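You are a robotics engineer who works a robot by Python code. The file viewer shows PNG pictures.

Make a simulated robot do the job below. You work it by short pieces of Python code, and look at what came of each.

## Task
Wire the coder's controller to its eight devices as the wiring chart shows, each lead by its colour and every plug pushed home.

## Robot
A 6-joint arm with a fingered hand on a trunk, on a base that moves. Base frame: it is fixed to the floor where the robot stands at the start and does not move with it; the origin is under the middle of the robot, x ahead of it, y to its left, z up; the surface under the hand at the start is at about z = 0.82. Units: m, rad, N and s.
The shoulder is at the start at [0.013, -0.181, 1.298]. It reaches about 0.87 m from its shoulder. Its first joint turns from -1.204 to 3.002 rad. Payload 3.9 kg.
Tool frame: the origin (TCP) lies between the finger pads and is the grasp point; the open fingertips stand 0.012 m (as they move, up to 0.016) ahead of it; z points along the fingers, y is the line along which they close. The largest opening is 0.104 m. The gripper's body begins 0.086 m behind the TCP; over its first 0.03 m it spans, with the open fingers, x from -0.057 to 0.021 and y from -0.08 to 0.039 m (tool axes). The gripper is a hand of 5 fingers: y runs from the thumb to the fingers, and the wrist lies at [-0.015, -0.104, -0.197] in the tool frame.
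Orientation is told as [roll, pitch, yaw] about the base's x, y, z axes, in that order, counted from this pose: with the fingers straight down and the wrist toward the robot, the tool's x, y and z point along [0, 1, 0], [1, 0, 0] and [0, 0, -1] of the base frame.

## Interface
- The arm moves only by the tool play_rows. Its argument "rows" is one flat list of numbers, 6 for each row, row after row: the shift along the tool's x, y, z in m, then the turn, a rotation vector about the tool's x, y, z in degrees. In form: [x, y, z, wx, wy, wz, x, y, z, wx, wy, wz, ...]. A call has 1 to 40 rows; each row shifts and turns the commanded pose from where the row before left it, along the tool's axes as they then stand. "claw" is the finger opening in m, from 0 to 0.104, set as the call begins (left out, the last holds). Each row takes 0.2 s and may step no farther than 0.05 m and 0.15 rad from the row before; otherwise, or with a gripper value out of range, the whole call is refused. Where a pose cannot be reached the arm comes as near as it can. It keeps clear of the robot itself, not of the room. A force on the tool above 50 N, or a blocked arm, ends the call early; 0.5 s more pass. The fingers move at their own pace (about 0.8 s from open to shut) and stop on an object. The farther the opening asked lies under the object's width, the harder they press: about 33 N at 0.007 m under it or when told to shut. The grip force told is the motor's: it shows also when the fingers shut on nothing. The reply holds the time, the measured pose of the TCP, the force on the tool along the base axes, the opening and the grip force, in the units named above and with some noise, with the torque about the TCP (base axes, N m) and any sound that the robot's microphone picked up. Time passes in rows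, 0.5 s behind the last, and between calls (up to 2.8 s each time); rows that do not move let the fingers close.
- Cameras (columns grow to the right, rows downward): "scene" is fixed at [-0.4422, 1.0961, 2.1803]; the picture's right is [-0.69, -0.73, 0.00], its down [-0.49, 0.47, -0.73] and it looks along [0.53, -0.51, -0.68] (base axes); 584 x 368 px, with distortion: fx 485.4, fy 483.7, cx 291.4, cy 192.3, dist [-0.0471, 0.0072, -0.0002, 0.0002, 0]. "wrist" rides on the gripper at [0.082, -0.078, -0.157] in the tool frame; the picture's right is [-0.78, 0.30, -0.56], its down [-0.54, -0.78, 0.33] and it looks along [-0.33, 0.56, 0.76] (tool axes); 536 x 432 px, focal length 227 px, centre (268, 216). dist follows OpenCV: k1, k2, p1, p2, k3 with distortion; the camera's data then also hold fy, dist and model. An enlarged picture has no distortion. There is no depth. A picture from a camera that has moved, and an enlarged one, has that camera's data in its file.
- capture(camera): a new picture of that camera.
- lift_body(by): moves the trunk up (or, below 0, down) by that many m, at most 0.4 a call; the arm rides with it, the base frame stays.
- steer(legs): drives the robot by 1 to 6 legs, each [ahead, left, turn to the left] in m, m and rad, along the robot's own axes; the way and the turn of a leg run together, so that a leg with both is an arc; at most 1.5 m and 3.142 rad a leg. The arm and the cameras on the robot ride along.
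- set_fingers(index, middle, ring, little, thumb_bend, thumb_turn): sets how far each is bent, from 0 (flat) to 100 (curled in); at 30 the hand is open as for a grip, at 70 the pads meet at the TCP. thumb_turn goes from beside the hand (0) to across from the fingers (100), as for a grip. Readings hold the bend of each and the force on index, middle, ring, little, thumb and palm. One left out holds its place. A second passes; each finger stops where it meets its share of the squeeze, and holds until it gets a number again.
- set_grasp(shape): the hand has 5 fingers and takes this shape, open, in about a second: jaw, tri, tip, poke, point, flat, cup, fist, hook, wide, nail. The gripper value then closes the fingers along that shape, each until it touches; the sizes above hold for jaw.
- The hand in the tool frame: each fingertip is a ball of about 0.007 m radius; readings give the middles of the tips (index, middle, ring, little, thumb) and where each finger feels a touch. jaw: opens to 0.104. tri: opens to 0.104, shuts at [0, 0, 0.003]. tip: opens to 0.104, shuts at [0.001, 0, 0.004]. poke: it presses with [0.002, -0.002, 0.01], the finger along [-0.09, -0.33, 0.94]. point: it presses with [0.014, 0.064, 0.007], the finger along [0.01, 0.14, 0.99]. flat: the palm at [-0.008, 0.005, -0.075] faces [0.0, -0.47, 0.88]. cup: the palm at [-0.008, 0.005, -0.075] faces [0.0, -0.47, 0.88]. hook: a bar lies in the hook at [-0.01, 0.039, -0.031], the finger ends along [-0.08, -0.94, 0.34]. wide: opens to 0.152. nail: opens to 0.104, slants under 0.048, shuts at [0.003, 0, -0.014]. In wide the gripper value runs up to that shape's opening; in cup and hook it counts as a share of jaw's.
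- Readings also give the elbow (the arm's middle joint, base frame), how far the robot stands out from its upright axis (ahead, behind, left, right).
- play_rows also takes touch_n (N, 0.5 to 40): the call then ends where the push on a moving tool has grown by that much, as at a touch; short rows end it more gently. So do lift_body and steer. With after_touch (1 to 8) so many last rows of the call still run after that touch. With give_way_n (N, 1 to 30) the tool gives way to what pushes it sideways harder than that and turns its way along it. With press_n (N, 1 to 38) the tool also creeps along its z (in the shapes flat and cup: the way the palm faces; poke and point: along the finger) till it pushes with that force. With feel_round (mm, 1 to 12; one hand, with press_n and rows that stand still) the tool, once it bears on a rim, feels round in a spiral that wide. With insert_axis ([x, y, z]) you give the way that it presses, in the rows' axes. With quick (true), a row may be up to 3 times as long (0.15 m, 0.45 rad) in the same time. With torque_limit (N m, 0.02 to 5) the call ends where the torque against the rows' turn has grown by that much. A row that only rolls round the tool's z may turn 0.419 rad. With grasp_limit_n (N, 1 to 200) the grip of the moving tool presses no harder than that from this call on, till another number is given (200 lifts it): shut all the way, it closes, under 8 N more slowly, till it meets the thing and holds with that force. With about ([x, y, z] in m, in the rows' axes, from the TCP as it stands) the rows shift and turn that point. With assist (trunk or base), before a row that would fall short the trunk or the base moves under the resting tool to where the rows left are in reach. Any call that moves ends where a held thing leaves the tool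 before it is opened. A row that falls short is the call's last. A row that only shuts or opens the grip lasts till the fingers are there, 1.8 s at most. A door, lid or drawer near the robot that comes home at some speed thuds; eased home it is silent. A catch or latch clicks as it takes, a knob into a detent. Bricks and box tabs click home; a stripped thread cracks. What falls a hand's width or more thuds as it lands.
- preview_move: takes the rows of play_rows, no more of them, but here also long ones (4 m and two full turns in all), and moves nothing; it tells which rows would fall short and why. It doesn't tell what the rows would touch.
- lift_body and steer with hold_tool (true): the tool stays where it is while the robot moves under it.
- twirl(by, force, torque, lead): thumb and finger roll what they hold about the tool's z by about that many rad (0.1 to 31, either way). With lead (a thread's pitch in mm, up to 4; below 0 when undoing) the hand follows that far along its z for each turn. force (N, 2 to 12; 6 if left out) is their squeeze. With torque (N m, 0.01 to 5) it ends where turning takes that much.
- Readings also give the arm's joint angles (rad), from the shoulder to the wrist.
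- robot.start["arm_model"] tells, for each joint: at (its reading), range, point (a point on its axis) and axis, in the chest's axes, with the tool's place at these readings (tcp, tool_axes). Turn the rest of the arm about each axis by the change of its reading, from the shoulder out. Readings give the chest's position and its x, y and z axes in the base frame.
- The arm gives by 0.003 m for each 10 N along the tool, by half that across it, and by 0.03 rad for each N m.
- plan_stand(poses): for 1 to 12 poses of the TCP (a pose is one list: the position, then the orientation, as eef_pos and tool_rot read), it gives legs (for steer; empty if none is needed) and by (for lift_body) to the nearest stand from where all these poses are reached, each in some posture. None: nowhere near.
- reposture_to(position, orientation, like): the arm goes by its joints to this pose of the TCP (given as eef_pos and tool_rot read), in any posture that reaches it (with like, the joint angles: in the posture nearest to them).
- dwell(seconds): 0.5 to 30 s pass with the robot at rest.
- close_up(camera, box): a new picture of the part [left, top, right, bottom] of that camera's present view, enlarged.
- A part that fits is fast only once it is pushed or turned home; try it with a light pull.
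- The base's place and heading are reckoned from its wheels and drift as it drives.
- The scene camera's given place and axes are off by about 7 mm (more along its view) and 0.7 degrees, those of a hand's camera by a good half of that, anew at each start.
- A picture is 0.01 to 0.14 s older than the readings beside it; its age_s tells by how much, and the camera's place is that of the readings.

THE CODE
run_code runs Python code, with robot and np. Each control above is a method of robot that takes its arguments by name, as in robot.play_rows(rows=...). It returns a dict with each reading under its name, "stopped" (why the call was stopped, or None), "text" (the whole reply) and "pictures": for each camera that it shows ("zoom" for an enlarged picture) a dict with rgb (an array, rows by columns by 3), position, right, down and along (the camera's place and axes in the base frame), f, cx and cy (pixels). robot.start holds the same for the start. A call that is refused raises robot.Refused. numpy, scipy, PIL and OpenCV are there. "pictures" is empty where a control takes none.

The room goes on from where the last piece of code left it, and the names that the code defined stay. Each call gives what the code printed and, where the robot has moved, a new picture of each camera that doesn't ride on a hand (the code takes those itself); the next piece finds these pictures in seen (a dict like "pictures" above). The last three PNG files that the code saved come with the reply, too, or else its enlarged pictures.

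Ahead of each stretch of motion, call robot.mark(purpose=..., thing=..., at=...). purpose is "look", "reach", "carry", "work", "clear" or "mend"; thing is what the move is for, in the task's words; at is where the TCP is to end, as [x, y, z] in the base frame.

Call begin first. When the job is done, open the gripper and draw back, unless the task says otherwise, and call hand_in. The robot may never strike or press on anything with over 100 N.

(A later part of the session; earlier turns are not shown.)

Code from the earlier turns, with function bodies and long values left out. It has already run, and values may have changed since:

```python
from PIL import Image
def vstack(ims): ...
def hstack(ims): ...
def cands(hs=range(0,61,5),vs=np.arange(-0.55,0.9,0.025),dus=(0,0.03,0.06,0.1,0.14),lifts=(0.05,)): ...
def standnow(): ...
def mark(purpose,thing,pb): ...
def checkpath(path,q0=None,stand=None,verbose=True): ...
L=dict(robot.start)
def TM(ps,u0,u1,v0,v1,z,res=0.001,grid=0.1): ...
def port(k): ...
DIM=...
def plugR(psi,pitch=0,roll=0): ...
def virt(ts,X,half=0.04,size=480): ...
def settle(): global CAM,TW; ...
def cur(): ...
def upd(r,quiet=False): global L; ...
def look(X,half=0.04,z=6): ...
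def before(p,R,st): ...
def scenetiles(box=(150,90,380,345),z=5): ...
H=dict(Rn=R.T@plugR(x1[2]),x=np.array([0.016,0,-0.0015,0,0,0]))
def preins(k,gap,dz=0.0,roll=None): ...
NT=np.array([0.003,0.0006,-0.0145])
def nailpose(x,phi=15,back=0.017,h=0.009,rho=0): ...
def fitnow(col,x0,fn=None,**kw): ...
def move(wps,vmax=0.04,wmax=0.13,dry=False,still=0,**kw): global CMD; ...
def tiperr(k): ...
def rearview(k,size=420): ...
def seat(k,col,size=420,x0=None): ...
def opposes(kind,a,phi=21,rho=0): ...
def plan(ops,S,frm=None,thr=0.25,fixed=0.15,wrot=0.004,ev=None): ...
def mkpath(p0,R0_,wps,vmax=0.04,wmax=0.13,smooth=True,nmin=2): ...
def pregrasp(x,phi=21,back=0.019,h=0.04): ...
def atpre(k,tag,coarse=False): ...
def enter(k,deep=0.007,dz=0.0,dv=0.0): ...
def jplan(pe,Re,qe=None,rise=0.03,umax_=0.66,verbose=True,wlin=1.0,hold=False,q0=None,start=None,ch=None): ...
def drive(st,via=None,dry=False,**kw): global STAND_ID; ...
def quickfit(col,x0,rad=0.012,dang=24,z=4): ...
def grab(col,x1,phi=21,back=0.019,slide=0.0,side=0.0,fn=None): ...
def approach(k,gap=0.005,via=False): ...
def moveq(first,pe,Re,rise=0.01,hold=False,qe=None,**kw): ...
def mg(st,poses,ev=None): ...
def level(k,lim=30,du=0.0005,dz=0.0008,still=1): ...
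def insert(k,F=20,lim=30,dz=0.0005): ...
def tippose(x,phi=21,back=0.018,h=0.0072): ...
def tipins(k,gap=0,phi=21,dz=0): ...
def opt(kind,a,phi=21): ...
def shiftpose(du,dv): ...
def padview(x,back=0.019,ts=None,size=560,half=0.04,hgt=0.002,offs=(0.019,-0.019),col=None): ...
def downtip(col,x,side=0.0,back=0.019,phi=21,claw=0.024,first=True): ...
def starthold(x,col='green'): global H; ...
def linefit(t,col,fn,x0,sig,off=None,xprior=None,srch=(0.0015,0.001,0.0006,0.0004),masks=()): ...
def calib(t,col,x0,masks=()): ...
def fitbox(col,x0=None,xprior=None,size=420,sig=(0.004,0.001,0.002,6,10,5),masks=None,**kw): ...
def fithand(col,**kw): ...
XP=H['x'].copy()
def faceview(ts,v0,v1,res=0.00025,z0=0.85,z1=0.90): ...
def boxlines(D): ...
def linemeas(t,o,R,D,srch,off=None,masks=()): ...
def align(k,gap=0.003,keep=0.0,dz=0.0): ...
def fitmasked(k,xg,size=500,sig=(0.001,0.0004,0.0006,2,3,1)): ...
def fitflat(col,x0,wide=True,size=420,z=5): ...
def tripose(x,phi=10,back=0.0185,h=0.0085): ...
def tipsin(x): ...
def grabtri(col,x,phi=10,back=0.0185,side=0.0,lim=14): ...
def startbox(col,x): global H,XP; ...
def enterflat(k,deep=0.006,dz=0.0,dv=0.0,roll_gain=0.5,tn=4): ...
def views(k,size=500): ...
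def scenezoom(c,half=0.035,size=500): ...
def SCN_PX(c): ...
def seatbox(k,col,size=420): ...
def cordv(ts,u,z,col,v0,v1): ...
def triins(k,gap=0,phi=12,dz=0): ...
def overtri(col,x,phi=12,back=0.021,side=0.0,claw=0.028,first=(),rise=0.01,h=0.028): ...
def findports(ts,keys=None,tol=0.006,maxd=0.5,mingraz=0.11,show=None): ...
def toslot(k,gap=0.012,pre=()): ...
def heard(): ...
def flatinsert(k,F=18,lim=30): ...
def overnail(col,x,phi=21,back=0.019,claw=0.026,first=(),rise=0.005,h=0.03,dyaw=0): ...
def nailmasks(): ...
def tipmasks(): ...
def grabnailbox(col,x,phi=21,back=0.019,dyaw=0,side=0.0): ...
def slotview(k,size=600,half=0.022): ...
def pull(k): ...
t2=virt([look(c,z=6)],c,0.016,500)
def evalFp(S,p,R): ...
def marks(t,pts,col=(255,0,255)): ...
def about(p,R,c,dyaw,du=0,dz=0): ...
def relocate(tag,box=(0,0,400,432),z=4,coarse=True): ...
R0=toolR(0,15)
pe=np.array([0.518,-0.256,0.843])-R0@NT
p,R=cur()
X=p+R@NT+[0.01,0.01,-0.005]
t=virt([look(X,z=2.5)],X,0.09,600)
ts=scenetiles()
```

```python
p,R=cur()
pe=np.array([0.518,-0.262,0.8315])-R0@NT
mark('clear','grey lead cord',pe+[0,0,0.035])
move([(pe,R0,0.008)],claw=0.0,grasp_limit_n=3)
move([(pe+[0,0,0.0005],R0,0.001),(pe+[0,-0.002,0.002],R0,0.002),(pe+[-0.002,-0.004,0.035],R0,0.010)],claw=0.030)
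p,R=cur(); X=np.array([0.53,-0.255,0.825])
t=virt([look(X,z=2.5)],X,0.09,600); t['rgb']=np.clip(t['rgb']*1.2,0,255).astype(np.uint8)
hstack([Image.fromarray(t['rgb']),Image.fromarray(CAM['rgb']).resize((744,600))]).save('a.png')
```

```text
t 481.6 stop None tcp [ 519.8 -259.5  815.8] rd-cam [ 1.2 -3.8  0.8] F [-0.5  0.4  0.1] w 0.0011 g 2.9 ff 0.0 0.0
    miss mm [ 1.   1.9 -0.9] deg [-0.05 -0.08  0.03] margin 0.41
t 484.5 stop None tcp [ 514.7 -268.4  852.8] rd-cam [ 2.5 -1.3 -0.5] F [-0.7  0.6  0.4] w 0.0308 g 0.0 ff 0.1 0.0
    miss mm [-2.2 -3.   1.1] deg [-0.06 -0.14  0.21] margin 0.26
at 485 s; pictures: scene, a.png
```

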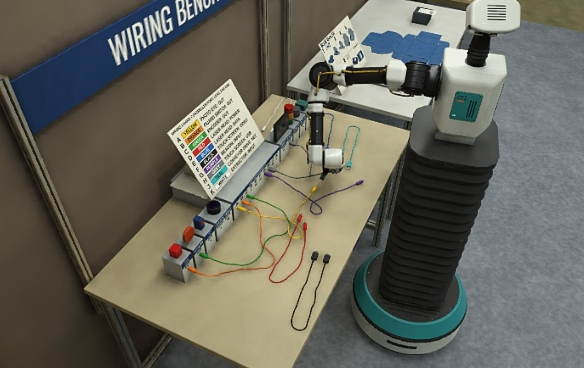

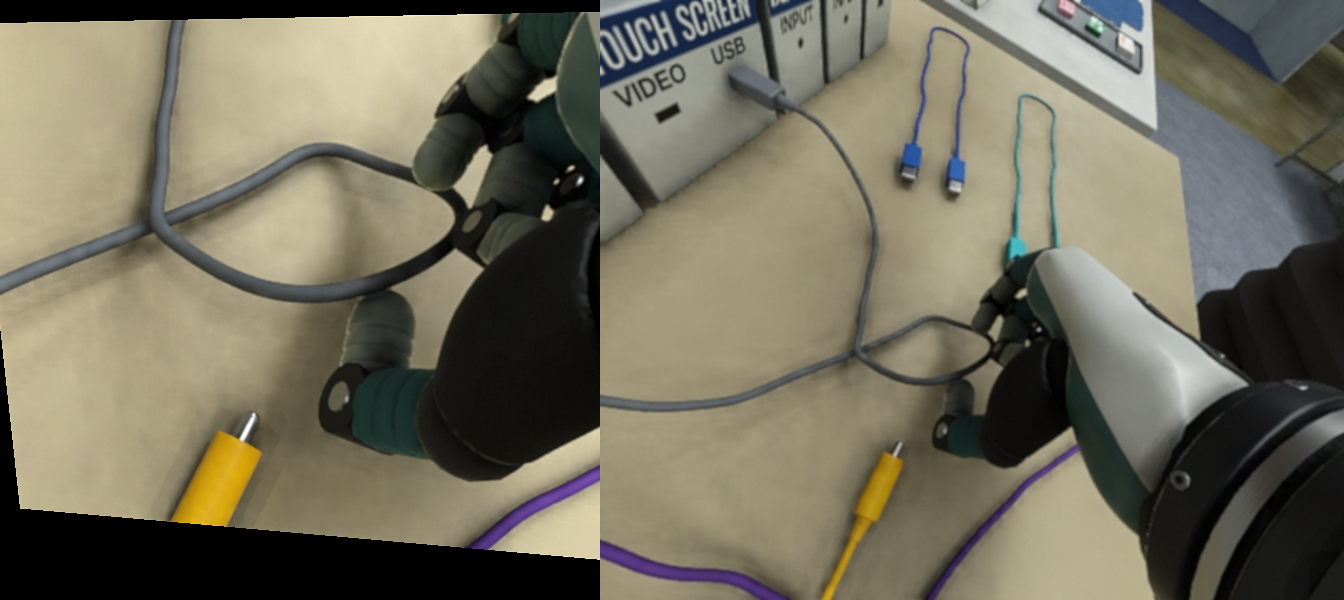

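```python
t=scenezoom(np.array([0.525,-0.26,0.845]),0.07,700)
p,R=cur(); tp=[p+R@np.array(L['fingertips'][k]) for k in (0,4)]; print(np.round(tp,4))
tw=virt([look(np.array([0.52,-0.26,0.85]),z=4)],np.array([0.52,-0.26,0.85]),0.05,700)
hstack([marks(t,tp),marks(tw,tp)]).save('a.png')
```

```text
[[ 0.513 -0.291  0.866]
 [ 0.513 -0.245  0.868]]
at 485 s; pictures: a.png
```

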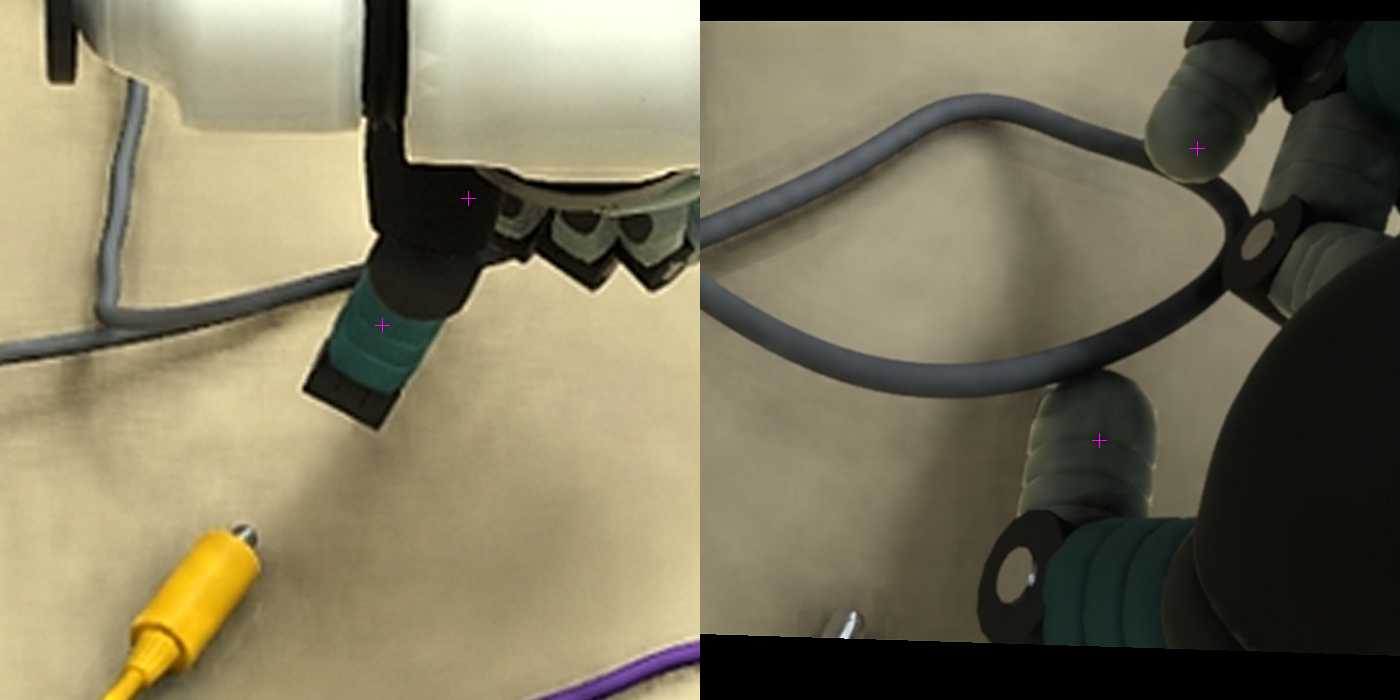

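```python
p,R=cur()
mark('clear','grey lead cord',p+[0,0.008,0.03])
move([(p+[0,0.002,0.002],R0,0.001),(p+[0,0.008,0.03],R0,0.010)],claw=0.07)
p,R=cur(); X=np.array([0.53,-0.255,0.825])
t=virt([look(X,z=2.5)],X,0.09,600); t['rgb']=np.clip(t['rgb']*1.2,0,255).astype(np.uint8)
t2=scenezoom(np.array([0.525,-0.25,0.835]),0.07,600)
hstack([Image.fromarray(t['rgb']),Image.fromarray(t2['rgb'])]).save('a.png')
```

```text
NOT MOVED 0.008201177830990058 0.09880968553524355 1.2731813102894625 would fall short: row 6, 7 (row 6: joint 1 at its end (1 is at the shoulder); short by 0.005 m and 0.0 rad; no clear posture reaches the last pose from here; it does with the base -0.071 m ahead and 0.071 to the left; it does with the tool turned by [0.105, -0.244, 0.0] rad about the base axes; with assist the robot looks for a place from which the rows are in reach)
fingertips at the last pose, as now bent (base frame): [[0.585, -0.066, 0.895], [0.556, -0.049, 0.925], [0.539, -0.054, 0.929], [0.528, -0.058, 0.931], [0.566, -0.024, 0.897]]
Traceback (most recent call last):
  File "code246", line 3, in <module>
    move([(p+[0,0.002,0.002],R0,0.001),(p+[0,0.008,0.03],R0,0.010)],claw=0.07)
    ~~~~^^^^^^^^^^^^^^^^^^^^^^^^^^^^^^^^^^^^^^^^^^^^^^^^^^^^^^^^^^^^^^^^^^^^^^
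  File "code51", line 10, in move
    print('NOT MOVED',mg,we,ez,pv['text']); raise Stop('path')
                                            ^^^^^^^^^^^^^^^^^^
Stop: path
at 485 s; pictures: scene
```

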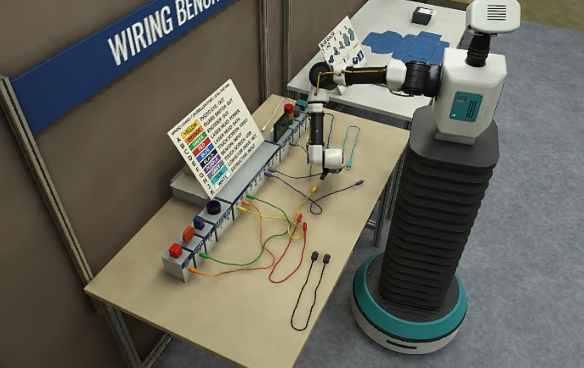

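```python
p,R=cur()
for d in ([0,0.012,0.012],[0,0.02,0.018],[0.0,0.03,0.025]):
    print(d, checkpath(mkpath(p,R,[(p+d,R0,0.005)]),verbose=False)[:3])
```

```text
[0, 0.012, 0.012] (np.float64(0.22443349060025175), np.float64(1.3320087163879084e-05), np.float64(1.27448288407763))
[0, 0.02, 0.018] (np.float64(0.22632885154369498), np.float64(1.1029713754274955e-05), np.float64(1.274216553273167))
[0.0, 0.03, 0.025] (np.float64(0.2341364678491804), np.float64(8.276099324940732e-06), np.float64(1.2739449944915815))
at 485 s; pictures: none, as the robot has not moved
```

```python
p,R=cur()
mark('clear','grey lead cord',p+[0,0.03,0.025])
move([(p+[0,0.002,0.002],R0,0.001),(p+[0,0.03,0.025],R0,0.010)],claw=0.07)
p,R=cur(); X=np.array([0.53,-0.255,0.825])
t=virt([look(X,z=2.5)],X,0.09,600); t['rgb']=np.clip(t['rgb']*1.2,0,255).astype(np.uint8)
t2=scenezoom(np.array([0.525,-0.25,0.835]),0.07,600)
hstack([Image.fromarray(t['rgb']),Image.fromarray(t2['rgb'])]).save('a.png')
```

```text
t 487.1 stop None tcp [ 515.4 -236.6  877.9] rd-cam [ 2.1 -2.6 -0.8] F [1.3 0.7 0.4] w 0.0701 g 0.1 ff 0.0 0.1
    miss mm [0.7 1.8 0.1] deg [0.44 0.21 0.13] margin 0.23
at 487 s; pictures: scene, a.png
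```

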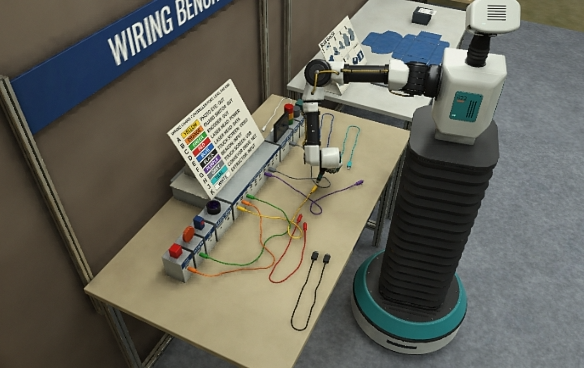

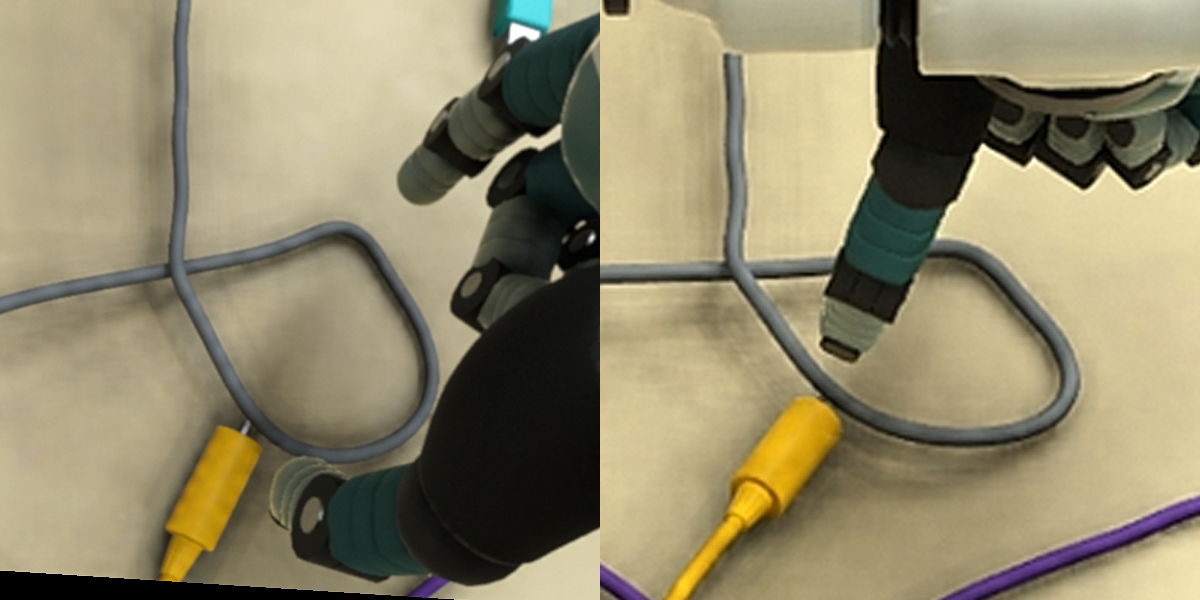

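```python
x,ts=quickfit('yellow',[0.530,-0.211,-91]); xY,im=fitnow('yellow',x)
pp,Rp_=pregrasp(xY)
print(mg(standnow(),opposes('pick',xY),evalFp))
mark('reach','yellow lead second plug',nailpose(xY,21,0.019,h=0.0075)[0])
wp=jplan(pp,Rp_,rise=0.0); move(wp,dry=True)
im.save('a.png')
```

```text
coarse yellow score 0.96 [ 530. -210.  -94.]
fit [ 529.6 -209. ] [-96.] n 93 rms 0.23
0.2719283054316364
jplan qe [-0.51  1.09  0.93 -1.2   1.51  1.06] min sv 0.031 flips 0 elbow 1.20 col 0.32 max tilt 21
[[0.515, -0.237, 0.878], [0.519, -0.227, 0.869], [0.518, -0.214, 0.866], [0.525, -0.213, 0.865], [0.529, -0.197, 0.862], [0.528, -0.192, 0.853], [0.533, -0.181, 0.849]]
path n 19 margin 0.20 err 0.0000 elbow z 1.200 maxdq 0.25 qend [-0.51  1.09  0.93 -1.2   1.51  1.06]
every row is in reach
at 487 s; pictures: scene, a.png
```

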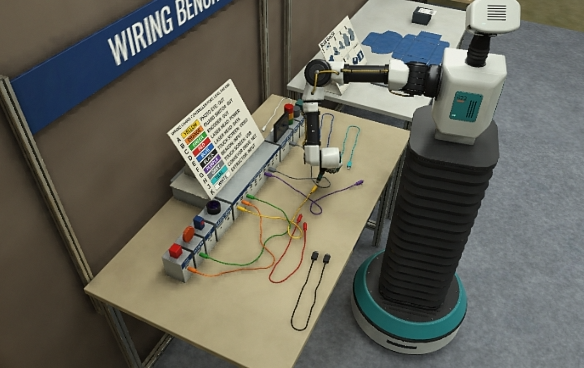

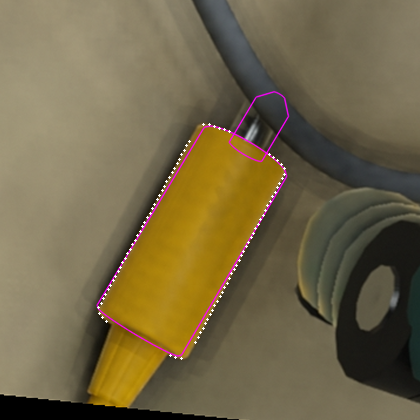

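```python
move(wp,claw=0.026)
xY,im=fitnow('yellow',xY); tipsin(xY)
hstack([im,padview(xY,col='yellow',size=420)]).save('a.png'); print(DIM['yellow'],DIM['red'],DIM['purple'],DIM['white'])
```

```text
t 491.8 stop None tcp [ 537.5 -181.4  848. ] rd-cam [-1.4 -3.3 -0.6] F [-0.5 -0.1  0. ] w 0.0262 g 0.0 ff 0.1 0.0
    miss mm [ 4.3 -0.9 -1.4] deg [-0.21 -0.54 -0.54] margin 0.20
fit [ 529.7 -209.3] [-97.5] n 60 rms 0.32
   tips [array([-32.1, -17.1,  41.3]), array([-31.6,  24.9,  42.7])] [0.1, 0.1, 0.0, 0.0, 0.0, 0.1]
{'kind': 'round', 'w': 0.0137, 'h': 0.0137, 'Lb': 0.03, 'tw': 0.0054, 'th': 0.0054, 'Lt': 0.0095} {'kind': 'round', 'w': 0.0137, 'h': 0.0137, 'Lb': 0.03, 'tw': 0.0054, 'th': 0.0054, 'Lt': 0.0095} {'kind': 'round', 'w': 0.0137, 'h': 0.0137, 'Lb': 0.03, 'tw': 0.0054, 'th': 0.0054, 'Lt': 0.0095} {'kind': 'round', 'w': 0.0137, 'h': 0.0137, 'Lb': 0.03, 'tw': 0.0054, 'th': 0.0054, 'Lt': 0.0095}
at 492 s; pictures: scene, a.png
```

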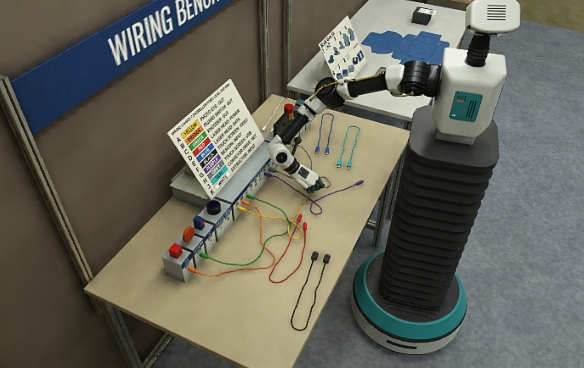

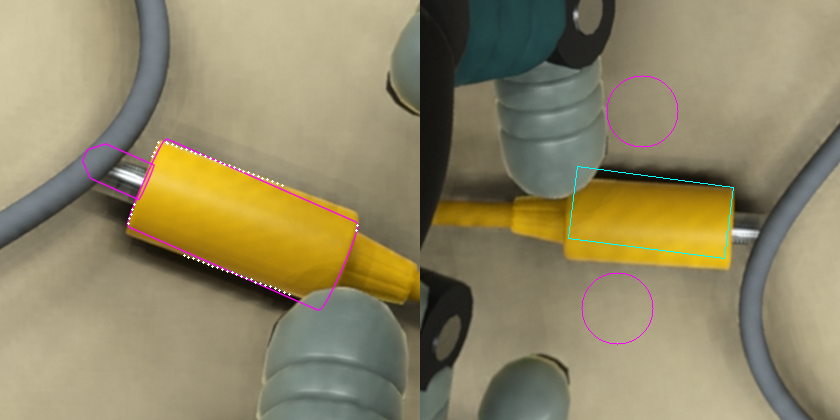

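```python
x2,im=fitnow('yellow',np.array([0.5297,-0.2093,-92.5]),srch=(0.0025,0.0015,0.001))
im.resize((700,700)).save('a.png')
```

```text
fit [ 530.6 -209.6] [-93.5] n 90 rms 0.16
at 492 s; pictures: a.png
```

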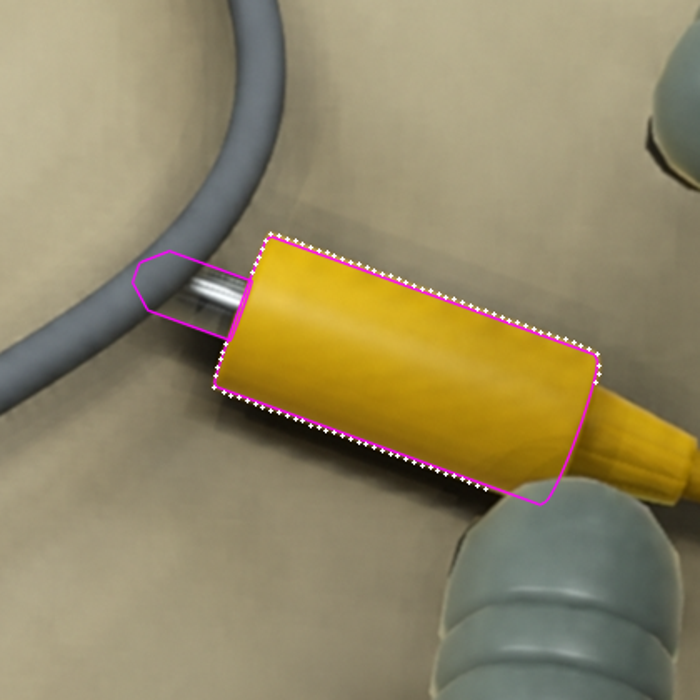

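```python
xY=x2; grab('yellow',xY); print(H['x'], L['finger forces'])
```

```text
t 493.5 stop None tcp [ 530.4 -192.3  814. ] rd-cam [-0.5 -2.9 -0.7] F [-0.1 -0.1  1.6] w 0.0262 g 0.0 ff 0.0 1.2
    ['touch: [-, -, -, -, [-0.0013, -0.0225, -0.0063]]']
    miss mm [-1.8  0.8  1.1] deg [-0.06  0.21  0.17] margin 0.46
   tips z [0.828 0.829] [0.0, 0.0, 0.0, 0.0, 1.2, 0.0]
fit [ 530.6 -208.3] [-90.] n 92 rms 0.25
t 496.3 stop None tcp [ 531.8 -193.2  814.1] rd-cam [-2.2 -2.8 -0.6] F [ 0.8 -0.4  3.5] w 0.0093 g 4.7 ff 6.9 6.2
    ['mean force: [-0.15, 0.11, 3.41]', 'touch: [[0.0012, 0.0087, -0.0122], -, -, -, [0.0016, -0.0095, -0.0126]]']
start [17.3 -1.6 -2.1]
in hand: ahead,left,up mm [18.4 -0.4 -0.7] yaw,pitch,roll [-3.3 -2.5  0. ] n 61 rms 0.14 score 47
[ 0.018 -0.    -0.001 -3.288 -2.451  0.025] [6.9, 0.0, 0.1, 0.0, 6.2, 0.0]
at 496 s; pictures: scene, a.png
```

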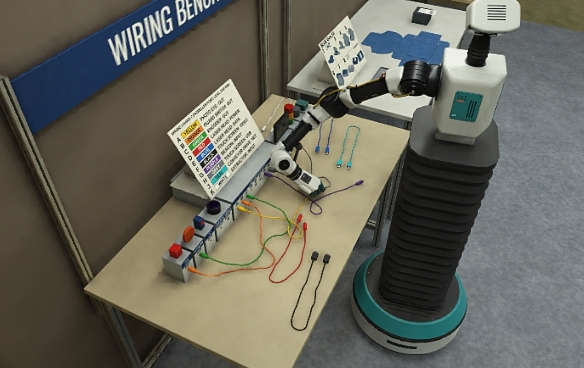

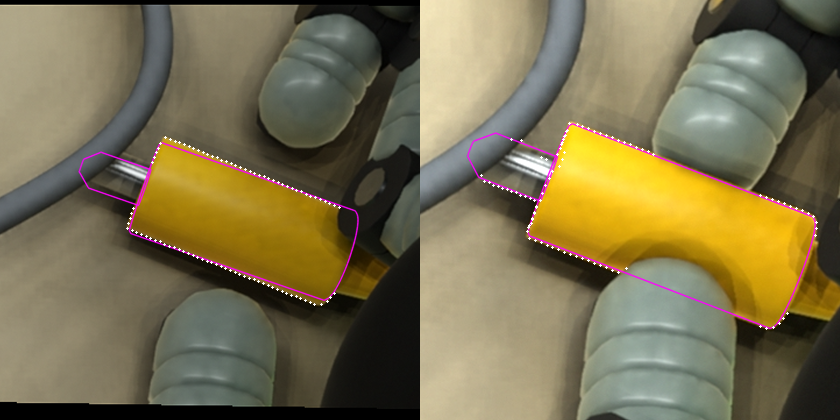

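```python
t=scenezoom(np.array([0.52,0.035,0.825]),0.075,800)
ts=scenetiles()
hstack([Image.fromarray(t['rgb']),Image.fromarray(np.array(TM(ts,0.33,0.80,-0.2,0.45,0.825,res=0.0008)))]).save('a.png')
```

```text
at 496 s; pictures: a.png
```

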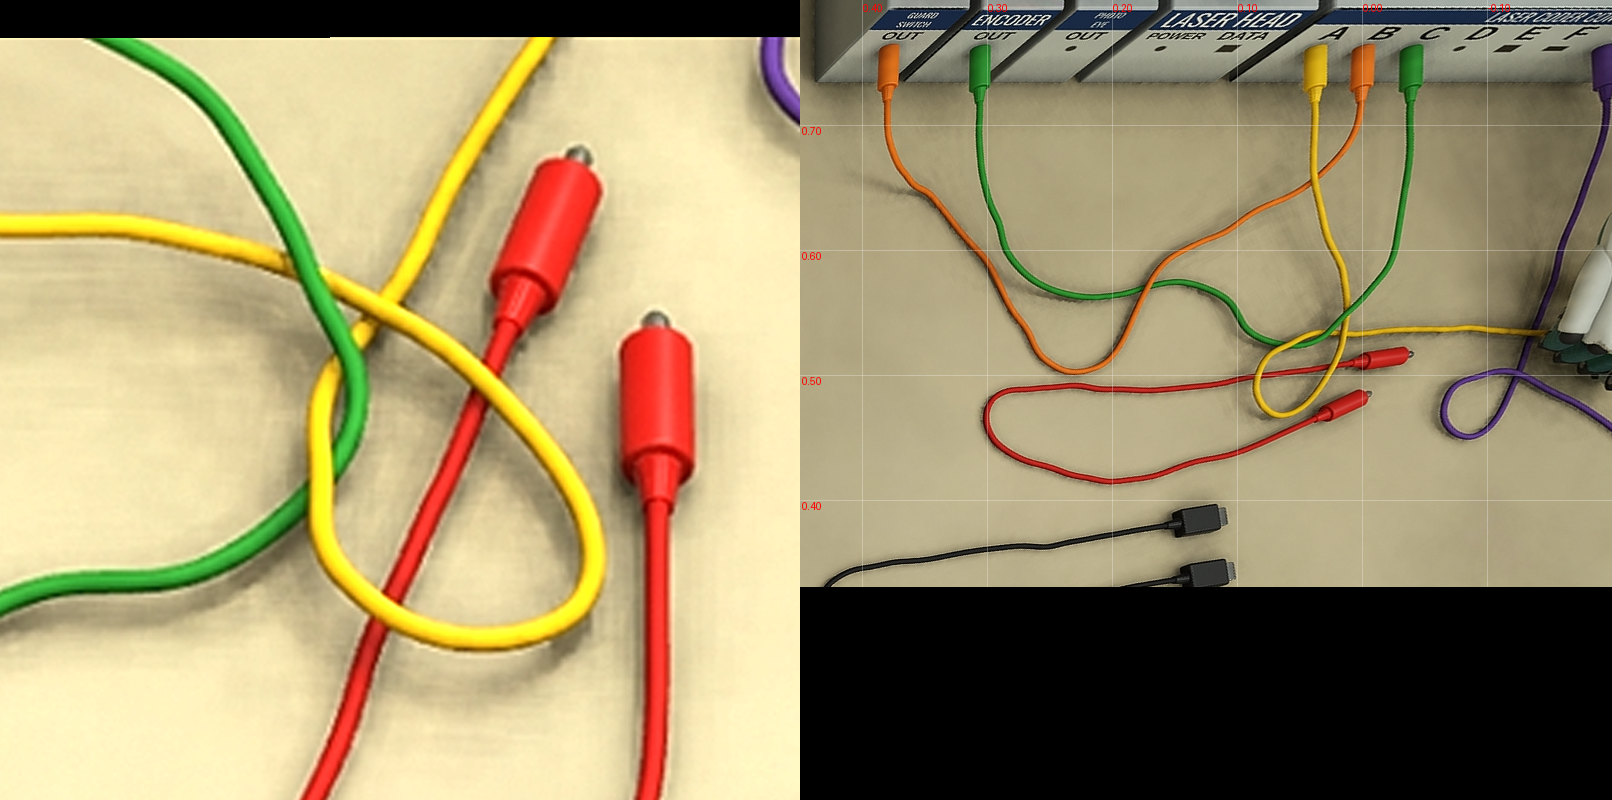

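```python
H['roll']=0
SF=cands(hs=range(80,111,5),vs=np.arange(-0.6,0.3,0.02),dus=(0,0.02,0.05),lifts=(0.05,))
ops=[[preins('photo',-0.012),preins('photo',0.045,dz=0.01),preins('photo',0.10,dz=0.03)],
     opposes('pick',[0.516,-0.033,-80]),opposes('ins','power'),opposes('pick',[0.482,-0.002,-68]),opposes('ins','D',rho=15)]
sts=plan(ops,SF,ev=evalFp)
ops=[[preins('photo',-0.012),preins('photo',0.045,dz=0.01),preins('photo',0.10,dz=0.03)],
     opposes('pick',[0.482,-0.002,-68]),opposes('ins','power'),opposes('pick',[0.516,-0.033,-80]),opposes('ins','D',rho=15)]
sts2=plan(ops,SF,ev=evalFp)
```

```text
stand [  0.048   0.    105.      0.05 ] margin 0.30
  stand [ 0.046  0.    80.     0.05 ] margin 0.30
  stand [ 0.049  0.    95.     0.05 ] margin 0.30
  stand [ 0.052 -0.02  85.     0.05 ] margin 0.38
  stand [ 0.016 -0.12  80.     0.05 ] margin 0.29
  stand [  0.048   0.    105.      0.05 ] margin 0.30
  stand [ 0.052  0.    85.     0.05 ] margin 0.29
  stand [ 0.049  0.    95.     0.05 ] margin 0.30
  stand [ 0.046 -0.02  80.     0.05 ] margin 0.37
  stand [ 0.016 -0.12  80.     0.05 ] margin 0.29
at 496 s; pictures: none, as the robot has not moved
```

```python
for st in ([0.058,0.02,100,0.05],[0.056,0.04,100,0.05],[0.056,0.05,100,0.05],[0.056,0.06,100,0.05],[0.048,0.0,105,0.05]):
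    print(st,[round(mg(np.array(st),[pp],evalFp),2) for pp in (preins('photo',-0.018),preins('photo',0.0),preins('photo',0.045,dz=0.01),preins('photo',0.11,dz=0.025))])
```

```text
[0.058, 0.02, 100, 0.05] [0.32, 0.35, 0.27, 0.16]
[0.056, 0.04, 100, 0.05] [0.39, 0.39, 0.33, 0.23]
[0.056, 0.05, 100, 0.05] [0.39, 0.41, 0.36, 0.27]
[0.056, 0.06, 100, 0.05] [0.39, 0.41, 0.39, 0.31]
[0.048, 0.0, 105, 0.05] [0.28, 0.34, 0.36, 0.28]
at 496 s; pictures: none, as the robot has not moved
```

```python
stP=np.array([0.056,0.055,100,0.05])
pm,Rm=before(*preins('photo',0.11,dz=0.025),stP); print(pm)
p,R=cur(); a=plugR(-92)[:,0]
mark('carry','yellow lead plug to the photo eye OUT',preins('photo',0.045,dz=0.01)[0])
first=[(p+[0,0,0.003]-0.002*a,R,0.004),(p+[0,0,0.006]-0.014*a,R,0.007),(p+[0,0,0.028]-0.022*a,R,0.010)]
moveq(first,pm,Rm,rise=0.0,hold=True,dry=True)
```

```text
[ 0.602 -0.164  0.881]
jplan qe [-0.47  1.2   1.43 -2.18  1.75  0.22] min sv 0.051 flips 0 elbow 1.18 col 0.31 max tilt 24
[[0.533, -0.171, 0.842], [0.544, -0.17, 0.849], [0.555, -0.169, 0.855], [0.567, -0.168, 0.862], [0.579, -0.167, 0.868], [0.59, -0.166, 0.875], [0.602, -0.164, 0.881]]
path n 19 margin 0.15 err 0.0000 elbow z 1.168 maxdq 0.10 qend [-0.47  1.2   1.43 -2.18  1.75  0.22]
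every row is in reach
at 496 s; pictures: scene
```

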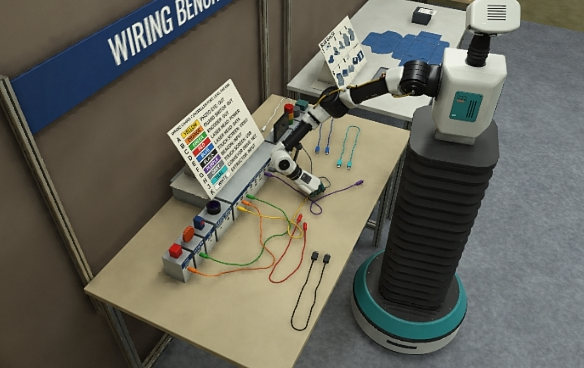

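```python
moveq(first,pm,Rm,rise=0.0,hold=True,vmax=0.025,wmax=0.125,claw=0.0,grasp_limit_n=12)
im=fithand('yellow',xprior=XP,size=420)
ts=scenetiles()
hstack([im,Image.fromarray(np.array(TM(ts,0.33,0.80,-0.4,0.45,0.825,res=0.0009)))]).save('a.png')
```

```text
jplan qe [-0.47  1.2   1.43 -2.18  1.75  0.22] min sv 0.051 flips 0 elbow 1.18 col 0.31 max tilt 24
[[0.533, -0.171, 0.842], [0.544, -0.17, 0.849], [0.555, -0.169, 0.855], [0.567, -0.168, 0.862], [0.579, -0.167, 0.868], [0.59, -0.166, 0.875], [0.602, -0.164, 0.881]]
t 500.9 stop None tcp [ 597.3 -165.5  879.6] rd-cam [ 2.2 -1.8 -1.1] F [-0.7  0.7 -0.2] w 0.0072 g 12.4 ff 10.3 10.8
    ['touch: [[0.0038, 0.0044, -0.0128], -, -, -, [0.003, -0.008, -0.0139]]']
    miss mm [-4.3 -1.1 -1.7] deg [0.22 0.26 0.05] margin 0.15
in hand: ahead,left,up mm [18.8 -0.1 -2.4] yaw,pitch,roll [-1.5  5.6 -0.6] n 54 rms 0.18 score 50
at 505 s; pictures: scene, a.png
```

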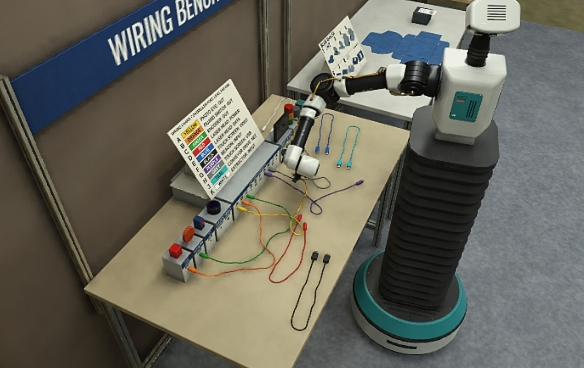

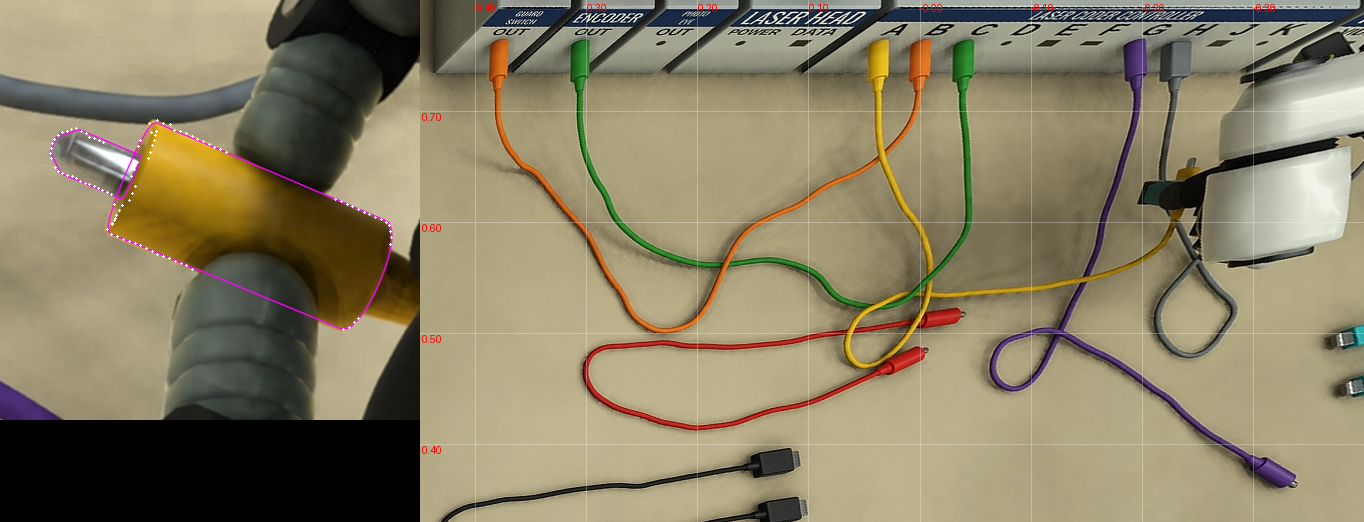

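```python
s=standnow(); print(s)
stm=np.array([0.056,-0.055,100,0.05])
drive(stm,touch_n=5)
```

```text
[ 0.056 -0.371 99.583  0.05 ]
   drive clearance 0.027 tcp u 0.596..0.597 end [0.596 0.155 0.88 ]
t 514.7 stop None tcp [595.1 149.8 880.7] rd-cam [ 1.1 -2.  -0.4] F [-0.4 -0.6  0.2] w 0.0075 g 5.6 ff 5.4 4.9
    ['touch: [[0.0008, 0.006, -0.0101], -, -, -, [0.0034, -0.0085, -0.0118]]']
   stand [  0.058  -0.059 100.271   0.05 ]
at 515 s; pictures: scene
```

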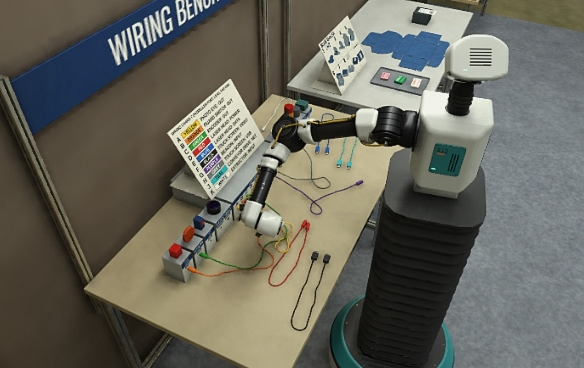

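```python
settle(); ts=scenetiles()
hstack([Image.fromarray(CAM['rgb']).resize((640,516)),Image.fromarray(np.array(TM(ts,0.33,0.80,-0.3,0.45,0.825,res=0.0009)))]).save('a.png')
```

```text
at 517 s; pictures: a.png
```

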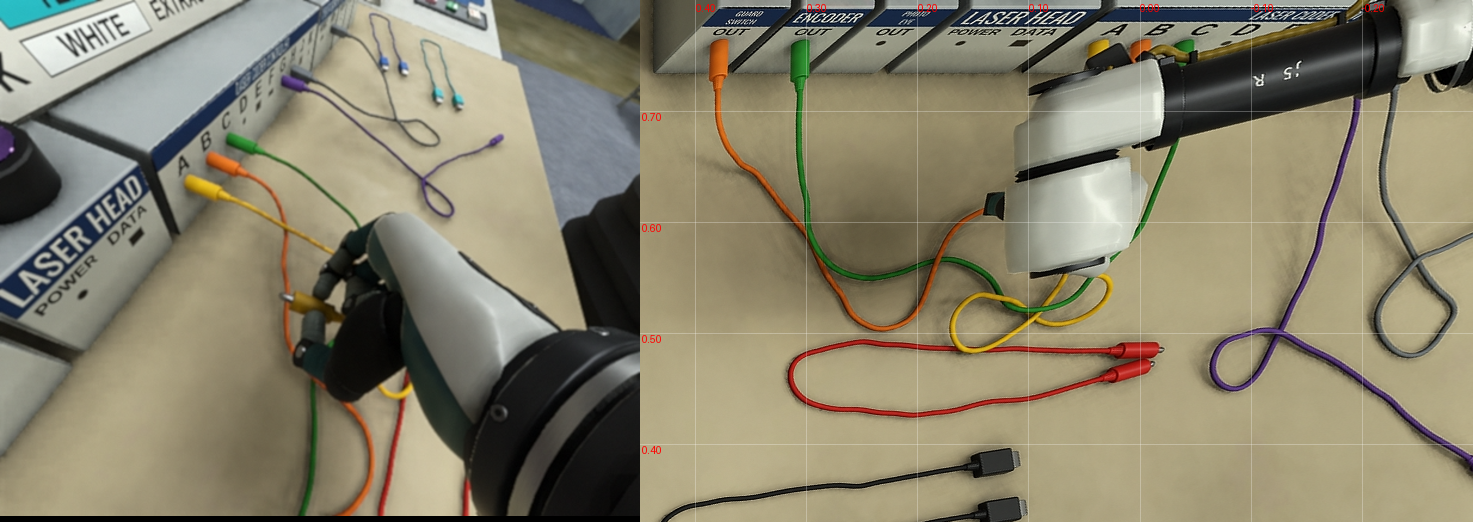

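```python
v=relocate('y1a',box=(0,0,330,432),z=4,coarse=True)
im=fithand('yellow',xprior=XP,size=500)
t=scenezoom(np.array([0.54,0.09,0.83]),0.09,700)
hstack([im,Image.fromarray(t['rgb'])]).save('a.png'); print(L['finger forces'],L['gripper_width'])
```

```text
coarse score 5.1 of 6: yaw 0.2 du -7 dv 6
located; shift mm [ 0.1 -2. ] yaw 0.15 stand [  0.053  -0.058 100.617   0.05 ] resid dv,dz {'power': (0.5, -0.4), 'data': (0.1, -0.1), 'D': (-0.3, 0.9), 'E': (-0.1, 1.2), 'F': (0.2, 1.4)}
in hand: ahead,left,up mm [20.3  1.4 -3.7] yaw,pitch,roll [-3.2 -0.   0.4] n 49 rms 0.15 score 44
[5.4, 0.0, 0.1, 0.1, 4.9, 0.1] 0.0075
at 521 s; pictures: a.png
```

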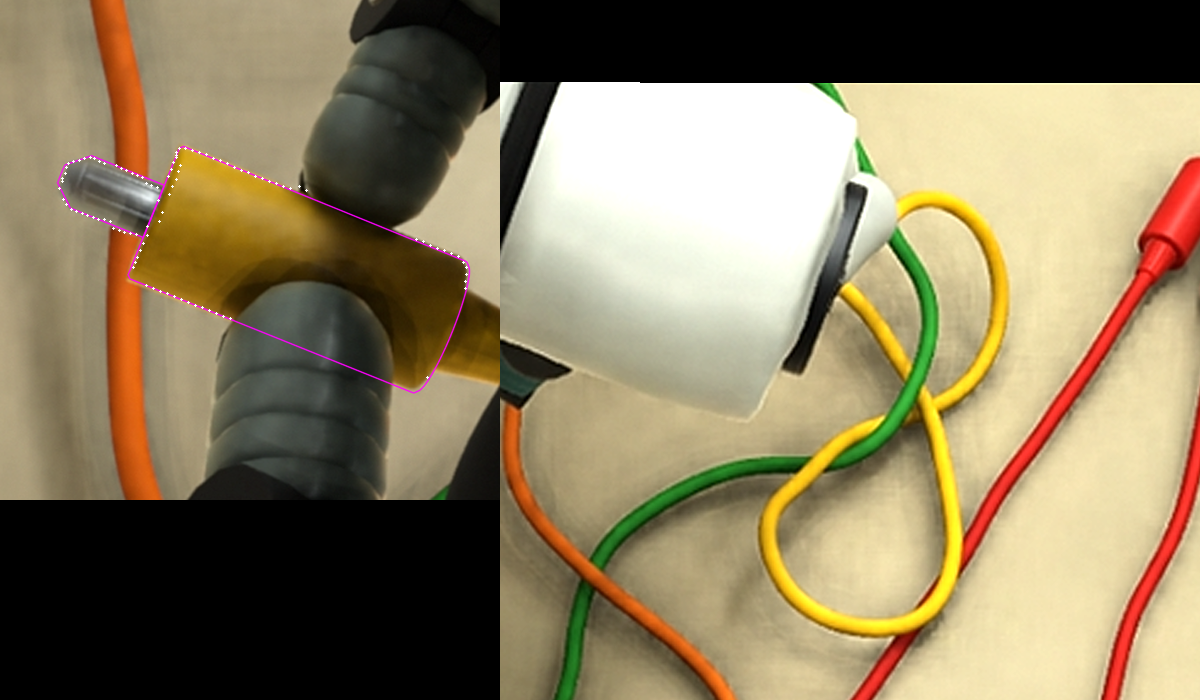

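```python
drive(stP,touch_n=5)
```

```text
drive clearance 0.027 tcp u 0.588..0.594 end [0.594 0.261 0.881]
t 524.3 stop None tcp [591.6 259.8 879.6] rd-cam [ 0.6 -2.5  0.7] F [-0.2  0.2 -0.8] w 0.0075 g 5.5 ff 5.2 4.9
    ['touch: [[-0.0002, 0.0048, -0.0096], -, -, -, [0.0023, -0.0081, -0.0119]]']
   stand [  0.05    0.053 100.101   0.05 ]
at 524 s; pictures: scene
```

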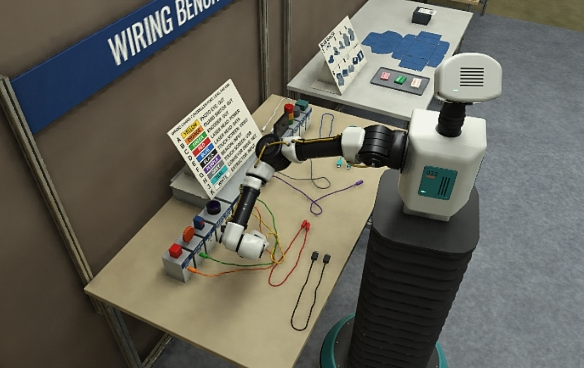

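```python
settle(); im=atpre('photo','y1b',coarse=True); ts=scenetiles()
vstack([im,Image.fromarray(np.array(TM(ts,0.40,0.80,-0.3,0.45,0.825,res=0.0008)))]).save('a.png'); print(L['finger forces'])
```

```text
in hand: ahead,left,up mm [20.4  1.  -4.5] yaw,pitch,roll [ 2.7 -2.6  0.7] n 57 rms 0.11 score 51
coarse score 4.8 of 6: yaw -0.2 du 2 dv 2
located; shift mm [-0.2 -0.5] yaw 0.07 stand [ 0.051  0.056 99.975  0.05 ] resid dv,dz {'photo': (0.1, 0.0), 'power': (-0.1, -0.0), 'data': (-0.1, 0.0), 'D': (-0.1, 0.0), 'E': (0.1, 0.0)}
tip - socket mm [-115.     0.2   19.3] yaw,pitch,roll [ 5.9 -0.3  0.7]
[5.2, 0.0, 0.1, 0.0, 4.9, 0.0]
at 529 s; pictures: a.png
```

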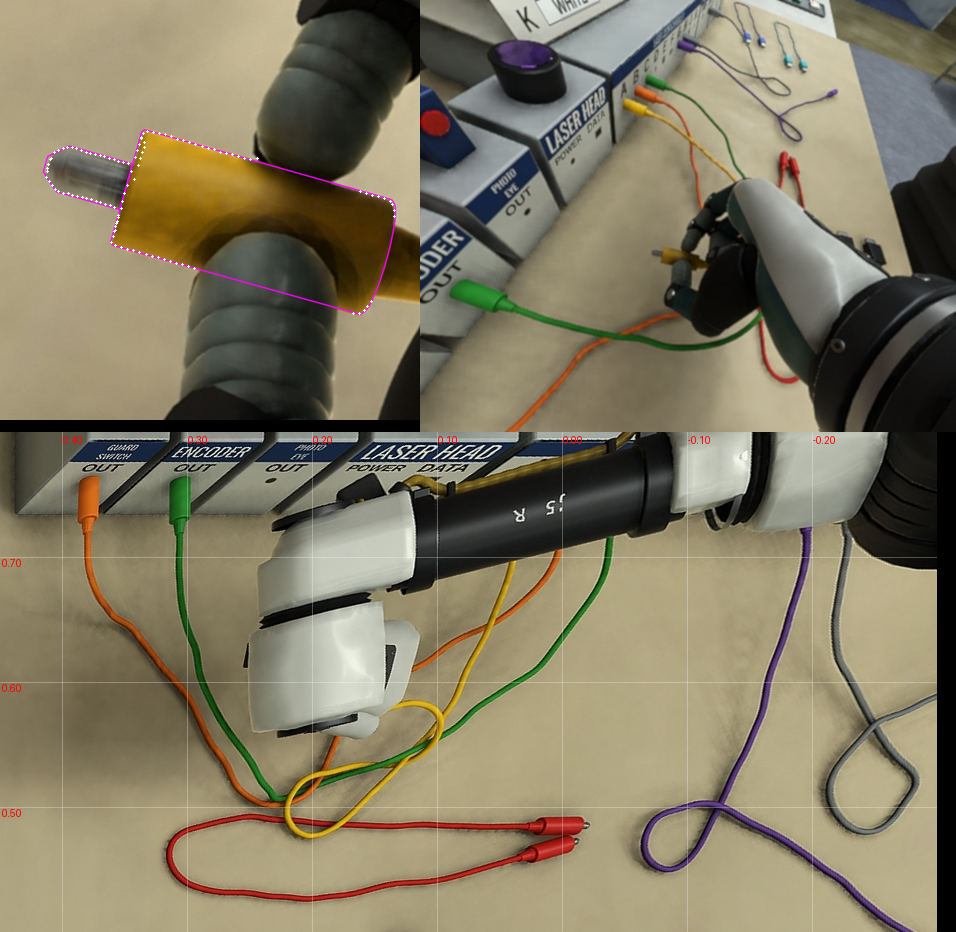

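```python
H['roll']=0
im=approach('photo')
e=tiperr('photo'); print(H['x'])
ims=[im]
if H['x'][2]>-0.0065:
    e=enter('photo',dz=0.0005); ims.append(rearview('photo',400))
hstack(ims).save('a.png'); print(L['finger forces'],L['gripper_width'])
```

```text
end q [-0.15  1.11  0.81 -2.41  1.64 -0.22]
   arm clearance 0.036 ('cam', array([0.742, 0.343, 1.043]))
t 531.5 stop None tcp [703.4 264.3 860.1] rd-cam [ 2.1 -2.1 -0. ] F [-0.2  0.4 -0.6] w 0.007 g 6.5 ff 4.8 4.5
    ['touch: [[-0.0002, 0.0053, -0.0076], -, -, -, [0.0014, -0.0086, -0.0099]]']
    miss mm [ 0.5  0.3 -0. ] deg [-0.02 -0.13  0.04] margin 0.27
in hand: ahead,left,up mm [20.7  1.9 -4.4] yaw,pitch,roll [  2.6 -11.6   0.4] n 65 rms 0.17 score 54
tip - socket mm [-5.3  1.1 -4.5] yaw,pitch,roll [-0.2 -8.9 -0.4]
tip - socket mm [-5.3  1.1 -4.5] yaw,pitch,roll [-0.2 -8.9 -0.4]
[  0.021   0.002  -0.004   2.565 -11.597   0.374]
tip - socket mm [-5.3  1.1 -4.5] yaw,pitch,roll [-0.2 -8.9 -0.4]
t 534.5 stop stopped in row 10: the force on the tool changed by as much as was asked; the commanded pose now lies on the row's line, as far along as the tool got tcp [711.1 264.3 866.3] rd-cam [ 2.4 -2.5 -1.1] F [ 0.8  0.8 -0.5] w 0.0053 g 12.2 ff 10.8 11.9
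    ['touch: [[-0.0012, 0.0038, -0.0069], -, -, -, [-0.0009, -0.0099, -0.0074]]', "stopped in row 10: the force on the tool changed by as much as was asked; the commanded pose now lies on the row's line, as far along as the tool got"]
    miss mm [-4.6  1.1  1.2] deg [-0.01 -0.04  0.02] margin 0.34
tip - socket mm [2.4 1.1 1.7] yaw,pitch,roll [-0.2 -8.9 -0.4]
[10.8, 0.0, 0.1, 0.0, 11.9, 0.0] 0.0053
at 535 s; pictures: scene, a.png
```

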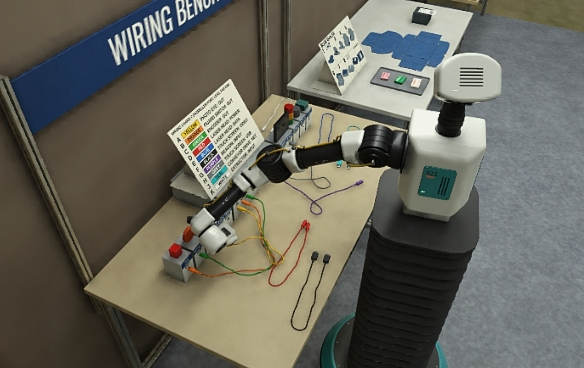

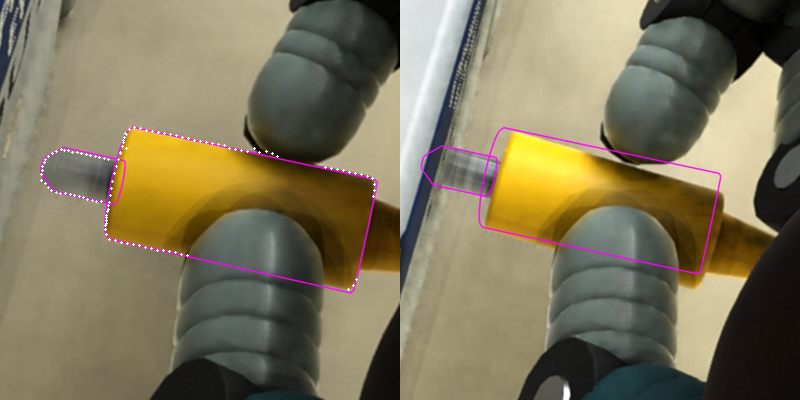

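```python
settle()
x0=H['x'].copy()
im=fithand('yellow',xprior=XP,size=500); tiperr('photo')
im2=seat('photo','yellow',x0=np.array([0.002,0,0]),size=500)
t=scenezoom(port('photo')+[-0.02,0,0],0.04,500)
vstack([hstack([im,Image.fromarray(t['rgb'])]),im2]).save('a.png')
```

```text
in hand: ahead,left,up mm [18.8  3.6 -4.8] yaw,pitch,roll [-0.3 -5.3  0.7] n 61 rms 0.16 score 38
tip - socket mm [1.4 1.4 4.6] yaw,pitch,roll [-3.  -2.6  0.1]
photo depth mm, yaw, pitch [ 1.3 -1.6 -3.2] 64 0.11
at 535 s; pictures: a.png
```

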